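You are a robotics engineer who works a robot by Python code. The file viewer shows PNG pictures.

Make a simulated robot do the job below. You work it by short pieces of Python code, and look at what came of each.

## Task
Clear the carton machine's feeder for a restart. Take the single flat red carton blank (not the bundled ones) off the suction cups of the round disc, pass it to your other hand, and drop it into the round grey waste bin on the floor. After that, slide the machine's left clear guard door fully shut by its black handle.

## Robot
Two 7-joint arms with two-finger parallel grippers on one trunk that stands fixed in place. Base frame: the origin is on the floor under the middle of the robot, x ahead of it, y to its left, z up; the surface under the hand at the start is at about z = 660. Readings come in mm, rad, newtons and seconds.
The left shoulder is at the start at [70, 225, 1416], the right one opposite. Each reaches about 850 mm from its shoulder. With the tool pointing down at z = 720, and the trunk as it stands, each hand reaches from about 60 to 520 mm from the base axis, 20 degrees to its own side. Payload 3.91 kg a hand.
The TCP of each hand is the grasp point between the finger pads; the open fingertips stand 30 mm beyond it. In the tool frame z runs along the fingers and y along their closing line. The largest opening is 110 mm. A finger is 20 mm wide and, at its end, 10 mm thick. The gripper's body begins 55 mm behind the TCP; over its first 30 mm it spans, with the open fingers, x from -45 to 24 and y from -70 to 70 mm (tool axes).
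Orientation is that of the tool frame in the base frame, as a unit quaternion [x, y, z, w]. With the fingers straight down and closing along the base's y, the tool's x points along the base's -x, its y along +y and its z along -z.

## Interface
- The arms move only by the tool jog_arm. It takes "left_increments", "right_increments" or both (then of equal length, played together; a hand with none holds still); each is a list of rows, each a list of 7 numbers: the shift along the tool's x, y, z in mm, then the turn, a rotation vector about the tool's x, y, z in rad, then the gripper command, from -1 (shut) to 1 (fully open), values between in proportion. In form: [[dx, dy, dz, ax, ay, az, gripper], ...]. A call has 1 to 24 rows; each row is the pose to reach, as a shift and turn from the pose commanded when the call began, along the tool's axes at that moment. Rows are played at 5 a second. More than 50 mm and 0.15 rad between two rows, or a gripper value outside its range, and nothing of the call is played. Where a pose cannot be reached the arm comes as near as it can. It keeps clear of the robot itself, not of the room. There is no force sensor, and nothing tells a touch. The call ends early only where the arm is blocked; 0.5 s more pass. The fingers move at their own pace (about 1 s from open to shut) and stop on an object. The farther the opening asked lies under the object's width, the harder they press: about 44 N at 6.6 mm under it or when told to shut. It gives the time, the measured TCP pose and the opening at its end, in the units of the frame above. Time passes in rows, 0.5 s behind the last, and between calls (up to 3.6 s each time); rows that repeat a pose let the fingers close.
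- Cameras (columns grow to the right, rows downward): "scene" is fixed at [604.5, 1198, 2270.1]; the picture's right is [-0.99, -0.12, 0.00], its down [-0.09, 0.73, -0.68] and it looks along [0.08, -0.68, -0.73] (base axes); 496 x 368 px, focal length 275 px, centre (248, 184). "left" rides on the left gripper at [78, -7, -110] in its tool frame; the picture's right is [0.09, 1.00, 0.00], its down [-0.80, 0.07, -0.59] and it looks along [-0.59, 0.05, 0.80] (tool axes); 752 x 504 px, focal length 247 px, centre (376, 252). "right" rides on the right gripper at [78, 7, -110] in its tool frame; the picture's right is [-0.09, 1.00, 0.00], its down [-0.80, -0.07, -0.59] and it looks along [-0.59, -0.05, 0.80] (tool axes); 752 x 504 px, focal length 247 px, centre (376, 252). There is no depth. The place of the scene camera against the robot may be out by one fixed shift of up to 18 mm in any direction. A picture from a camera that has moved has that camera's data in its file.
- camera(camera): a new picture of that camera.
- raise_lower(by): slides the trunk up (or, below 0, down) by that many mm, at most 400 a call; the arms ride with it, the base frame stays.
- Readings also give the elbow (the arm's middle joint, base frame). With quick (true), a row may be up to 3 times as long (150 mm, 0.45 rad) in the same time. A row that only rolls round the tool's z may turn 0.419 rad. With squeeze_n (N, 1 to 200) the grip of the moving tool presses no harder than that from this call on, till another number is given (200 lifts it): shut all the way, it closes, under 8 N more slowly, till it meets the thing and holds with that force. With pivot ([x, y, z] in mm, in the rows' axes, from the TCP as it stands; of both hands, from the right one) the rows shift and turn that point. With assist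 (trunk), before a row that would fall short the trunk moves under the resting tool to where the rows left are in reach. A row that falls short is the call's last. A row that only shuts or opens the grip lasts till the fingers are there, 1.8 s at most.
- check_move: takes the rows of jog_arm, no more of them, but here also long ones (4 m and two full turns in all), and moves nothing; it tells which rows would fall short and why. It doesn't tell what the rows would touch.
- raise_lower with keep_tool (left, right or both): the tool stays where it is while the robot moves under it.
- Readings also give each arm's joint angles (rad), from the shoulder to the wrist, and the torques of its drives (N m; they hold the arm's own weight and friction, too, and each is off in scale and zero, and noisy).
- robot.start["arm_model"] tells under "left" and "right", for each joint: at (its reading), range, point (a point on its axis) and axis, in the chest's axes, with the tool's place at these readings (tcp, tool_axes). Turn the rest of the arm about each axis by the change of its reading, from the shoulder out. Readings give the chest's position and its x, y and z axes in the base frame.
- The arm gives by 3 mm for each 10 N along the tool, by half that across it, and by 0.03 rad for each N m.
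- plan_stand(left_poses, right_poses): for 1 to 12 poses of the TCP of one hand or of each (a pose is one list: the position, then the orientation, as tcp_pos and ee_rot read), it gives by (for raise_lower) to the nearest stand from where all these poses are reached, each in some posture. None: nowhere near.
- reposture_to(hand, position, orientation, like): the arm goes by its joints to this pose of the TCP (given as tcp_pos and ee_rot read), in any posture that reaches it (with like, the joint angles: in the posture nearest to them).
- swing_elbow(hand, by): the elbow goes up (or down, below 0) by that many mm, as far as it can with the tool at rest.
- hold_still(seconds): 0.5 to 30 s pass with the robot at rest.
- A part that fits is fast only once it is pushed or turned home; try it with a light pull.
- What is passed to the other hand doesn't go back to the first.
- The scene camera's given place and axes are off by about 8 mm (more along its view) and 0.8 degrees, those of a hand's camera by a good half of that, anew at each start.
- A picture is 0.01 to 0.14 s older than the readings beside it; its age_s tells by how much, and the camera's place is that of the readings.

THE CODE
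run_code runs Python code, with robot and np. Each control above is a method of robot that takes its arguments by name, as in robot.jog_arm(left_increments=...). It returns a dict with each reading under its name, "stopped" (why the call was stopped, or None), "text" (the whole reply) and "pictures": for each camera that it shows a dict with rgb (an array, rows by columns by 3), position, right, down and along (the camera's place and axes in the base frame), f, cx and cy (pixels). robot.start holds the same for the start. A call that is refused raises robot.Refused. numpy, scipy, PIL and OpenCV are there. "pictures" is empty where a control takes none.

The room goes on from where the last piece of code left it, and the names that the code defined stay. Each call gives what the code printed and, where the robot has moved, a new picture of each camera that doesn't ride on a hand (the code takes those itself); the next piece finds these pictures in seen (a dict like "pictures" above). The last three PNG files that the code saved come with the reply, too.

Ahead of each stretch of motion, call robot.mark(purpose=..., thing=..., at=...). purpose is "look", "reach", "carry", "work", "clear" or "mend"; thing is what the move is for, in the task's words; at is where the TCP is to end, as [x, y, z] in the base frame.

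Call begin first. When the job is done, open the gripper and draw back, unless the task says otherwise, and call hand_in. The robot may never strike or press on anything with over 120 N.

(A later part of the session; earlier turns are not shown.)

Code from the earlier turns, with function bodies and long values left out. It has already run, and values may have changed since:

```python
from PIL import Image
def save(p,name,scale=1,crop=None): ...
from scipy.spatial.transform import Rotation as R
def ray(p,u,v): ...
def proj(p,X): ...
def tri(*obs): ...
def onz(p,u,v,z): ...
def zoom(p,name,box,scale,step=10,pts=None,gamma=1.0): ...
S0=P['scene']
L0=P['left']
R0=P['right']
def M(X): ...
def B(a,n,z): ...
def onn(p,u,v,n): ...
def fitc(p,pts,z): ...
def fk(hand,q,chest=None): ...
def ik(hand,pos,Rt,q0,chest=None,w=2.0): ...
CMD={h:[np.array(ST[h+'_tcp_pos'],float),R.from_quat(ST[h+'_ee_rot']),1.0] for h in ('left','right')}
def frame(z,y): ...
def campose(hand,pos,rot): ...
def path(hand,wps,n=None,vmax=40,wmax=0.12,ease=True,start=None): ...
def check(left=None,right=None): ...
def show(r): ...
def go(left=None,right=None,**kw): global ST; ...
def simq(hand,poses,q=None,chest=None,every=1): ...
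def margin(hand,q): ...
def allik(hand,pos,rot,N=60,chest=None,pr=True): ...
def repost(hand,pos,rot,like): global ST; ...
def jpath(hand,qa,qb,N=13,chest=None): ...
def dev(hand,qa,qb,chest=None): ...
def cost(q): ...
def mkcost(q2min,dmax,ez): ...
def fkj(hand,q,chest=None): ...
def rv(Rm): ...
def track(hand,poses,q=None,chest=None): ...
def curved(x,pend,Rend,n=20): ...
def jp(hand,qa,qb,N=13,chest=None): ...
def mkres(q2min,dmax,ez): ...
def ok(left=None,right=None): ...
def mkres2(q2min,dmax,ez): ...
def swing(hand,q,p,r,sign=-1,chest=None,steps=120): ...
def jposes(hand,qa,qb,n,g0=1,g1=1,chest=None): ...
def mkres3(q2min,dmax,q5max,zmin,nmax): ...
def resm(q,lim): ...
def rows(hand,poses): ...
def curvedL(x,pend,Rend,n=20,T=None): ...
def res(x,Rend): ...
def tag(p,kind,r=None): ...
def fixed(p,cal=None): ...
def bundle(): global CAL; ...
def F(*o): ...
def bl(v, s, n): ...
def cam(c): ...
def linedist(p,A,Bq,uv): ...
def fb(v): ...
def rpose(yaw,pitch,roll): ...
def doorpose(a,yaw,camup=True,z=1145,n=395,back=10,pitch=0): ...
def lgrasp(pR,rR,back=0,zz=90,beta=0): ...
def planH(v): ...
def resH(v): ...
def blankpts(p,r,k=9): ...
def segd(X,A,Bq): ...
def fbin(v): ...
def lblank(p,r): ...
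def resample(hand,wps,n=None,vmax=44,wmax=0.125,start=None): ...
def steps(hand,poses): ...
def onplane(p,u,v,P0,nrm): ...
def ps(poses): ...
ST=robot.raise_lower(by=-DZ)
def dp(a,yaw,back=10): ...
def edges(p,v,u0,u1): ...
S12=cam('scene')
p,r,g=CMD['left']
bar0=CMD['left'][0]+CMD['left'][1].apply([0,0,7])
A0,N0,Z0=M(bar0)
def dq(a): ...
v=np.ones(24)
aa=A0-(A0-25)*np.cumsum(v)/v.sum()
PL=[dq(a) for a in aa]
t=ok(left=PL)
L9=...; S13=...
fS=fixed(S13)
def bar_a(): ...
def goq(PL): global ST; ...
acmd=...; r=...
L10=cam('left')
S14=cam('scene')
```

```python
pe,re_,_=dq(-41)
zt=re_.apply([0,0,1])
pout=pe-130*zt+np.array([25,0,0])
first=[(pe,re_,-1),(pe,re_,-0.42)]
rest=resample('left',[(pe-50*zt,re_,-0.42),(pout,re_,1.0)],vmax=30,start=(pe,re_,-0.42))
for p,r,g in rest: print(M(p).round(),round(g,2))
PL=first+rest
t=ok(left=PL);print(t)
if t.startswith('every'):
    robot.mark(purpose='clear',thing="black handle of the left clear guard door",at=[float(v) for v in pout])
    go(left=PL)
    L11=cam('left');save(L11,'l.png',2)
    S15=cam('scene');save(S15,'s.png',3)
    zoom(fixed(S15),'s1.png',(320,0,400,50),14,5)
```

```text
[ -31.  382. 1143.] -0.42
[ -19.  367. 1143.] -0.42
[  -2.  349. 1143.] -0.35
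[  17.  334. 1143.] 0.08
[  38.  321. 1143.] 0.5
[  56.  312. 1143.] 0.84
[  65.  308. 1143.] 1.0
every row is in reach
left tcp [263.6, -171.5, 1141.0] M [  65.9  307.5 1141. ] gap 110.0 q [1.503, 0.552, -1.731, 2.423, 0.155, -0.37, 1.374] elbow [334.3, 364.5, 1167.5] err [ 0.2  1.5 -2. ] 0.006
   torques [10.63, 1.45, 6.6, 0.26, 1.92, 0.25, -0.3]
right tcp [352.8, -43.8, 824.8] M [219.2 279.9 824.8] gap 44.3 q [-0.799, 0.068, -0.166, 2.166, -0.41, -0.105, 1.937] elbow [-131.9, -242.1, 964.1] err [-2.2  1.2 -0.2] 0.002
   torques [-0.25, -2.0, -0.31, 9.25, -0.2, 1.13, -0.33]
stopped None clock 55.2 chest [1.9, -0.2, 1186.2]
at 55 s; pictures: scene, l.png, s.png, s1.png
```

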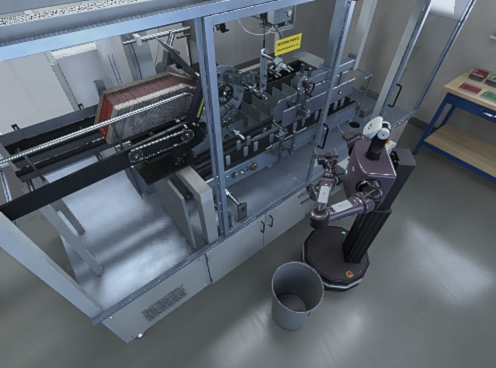

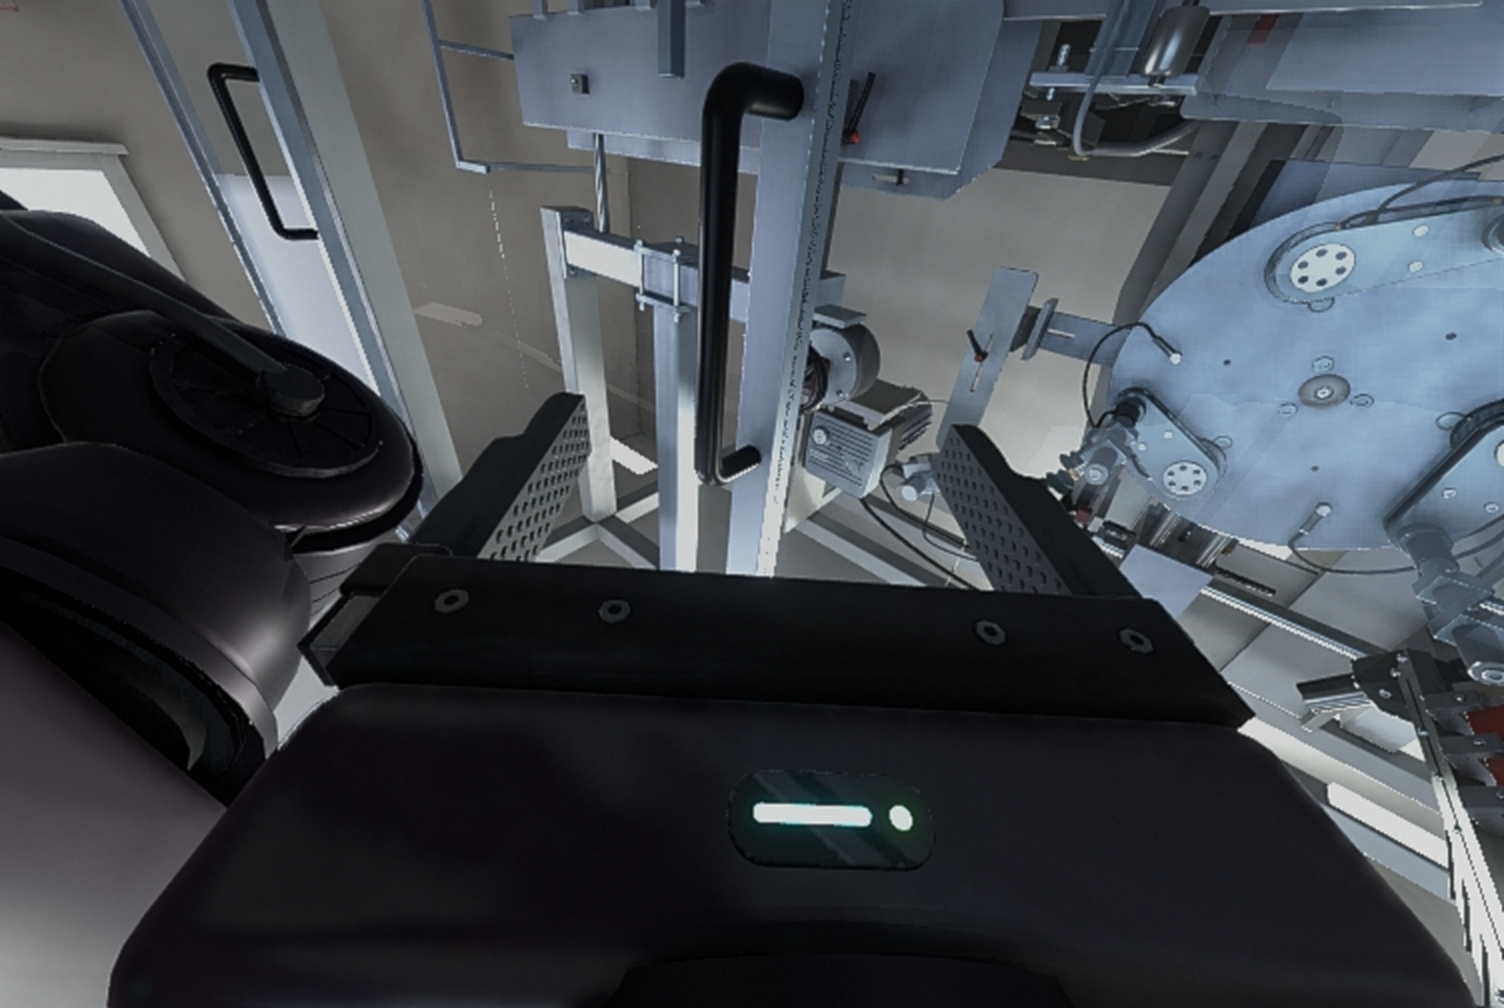

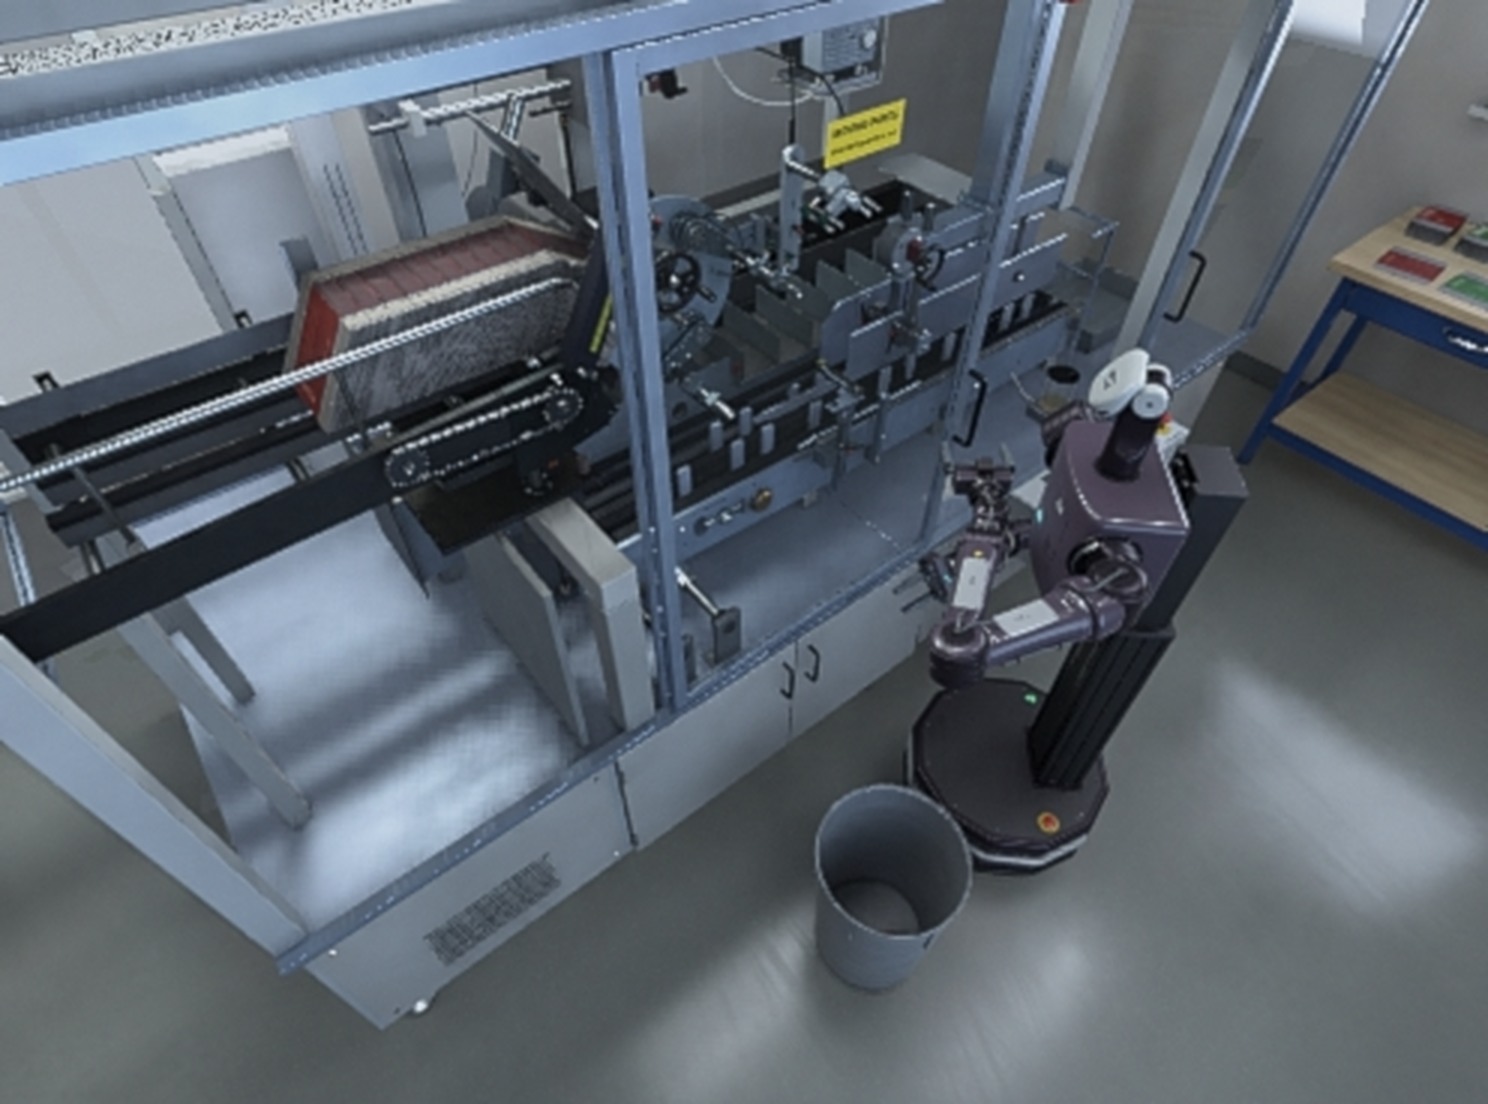

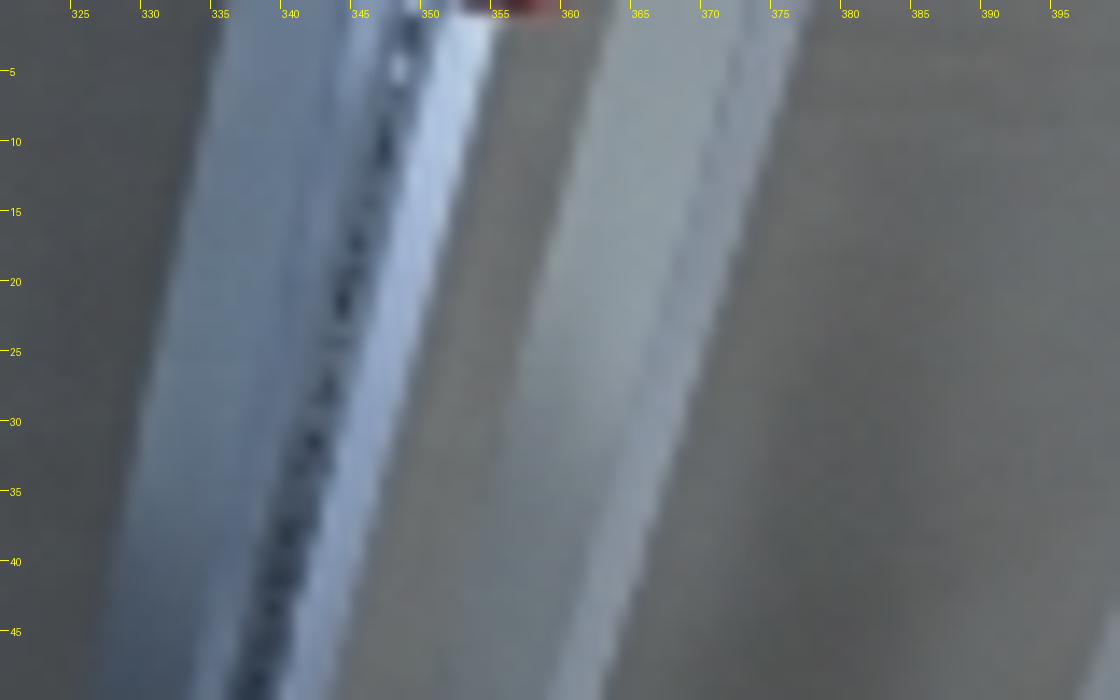

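```python
def yel(p):
    a=p['rgb'].astype(float)[25:65,265:310];w=np.clip((a[...,0]+a[...,1])/2-a[...,2]-30,0,None);yy,xx=np.mgrid[25:65,265:310]
    return (w*xx).sum()/w.sum(),(w*yy).sum()/w.sum()
S16=cam('scene')
print('sign on the door: pressed home',yel(S14),'now',yel(S16))
d=np.abs(S16['rgb'].astype(float)-S0['rgb']).mean(2)
print('bin area change',d[262:330,270:302].mean())
Image.fromarray(np.clip(d*4,0,255).astype(np.uint8)).resize((992,736)).save('d.png')
```

```text
sign on the door: pressed home (np.float64(287.59312296709334), np.float64(44.238900857517)) now (np.float64(287.5897750857724), np.float64(44.252403744334785))
bin area change 1.5634191176470589
at 55 s; pictures: d.png
```

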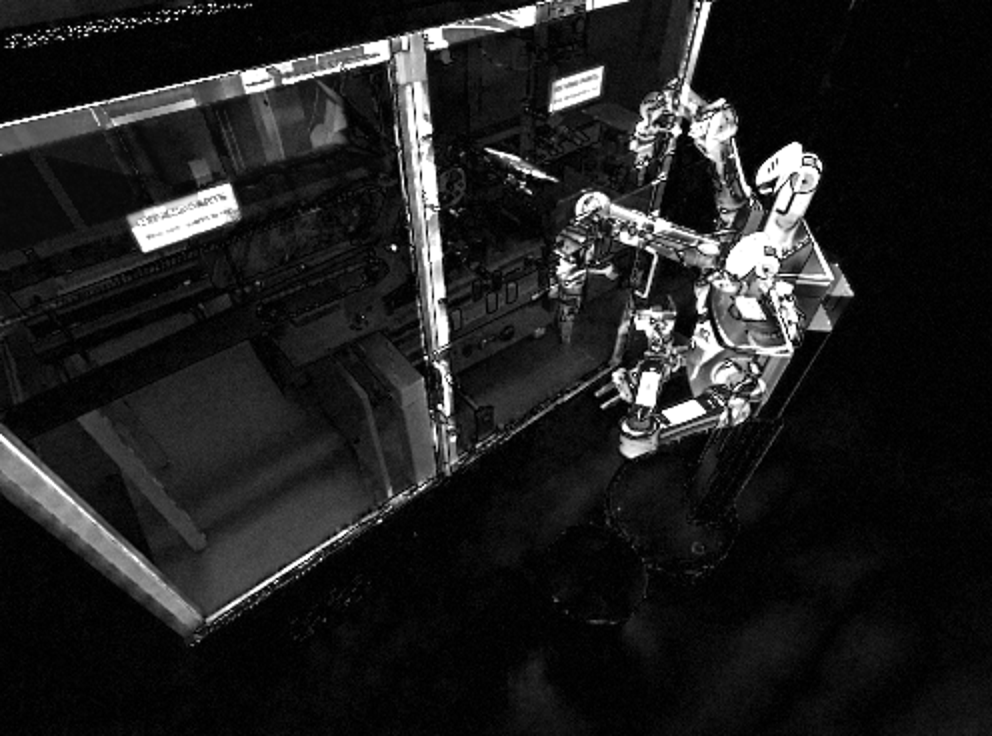

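Request:
hand_in()

```text
Handed in.
```

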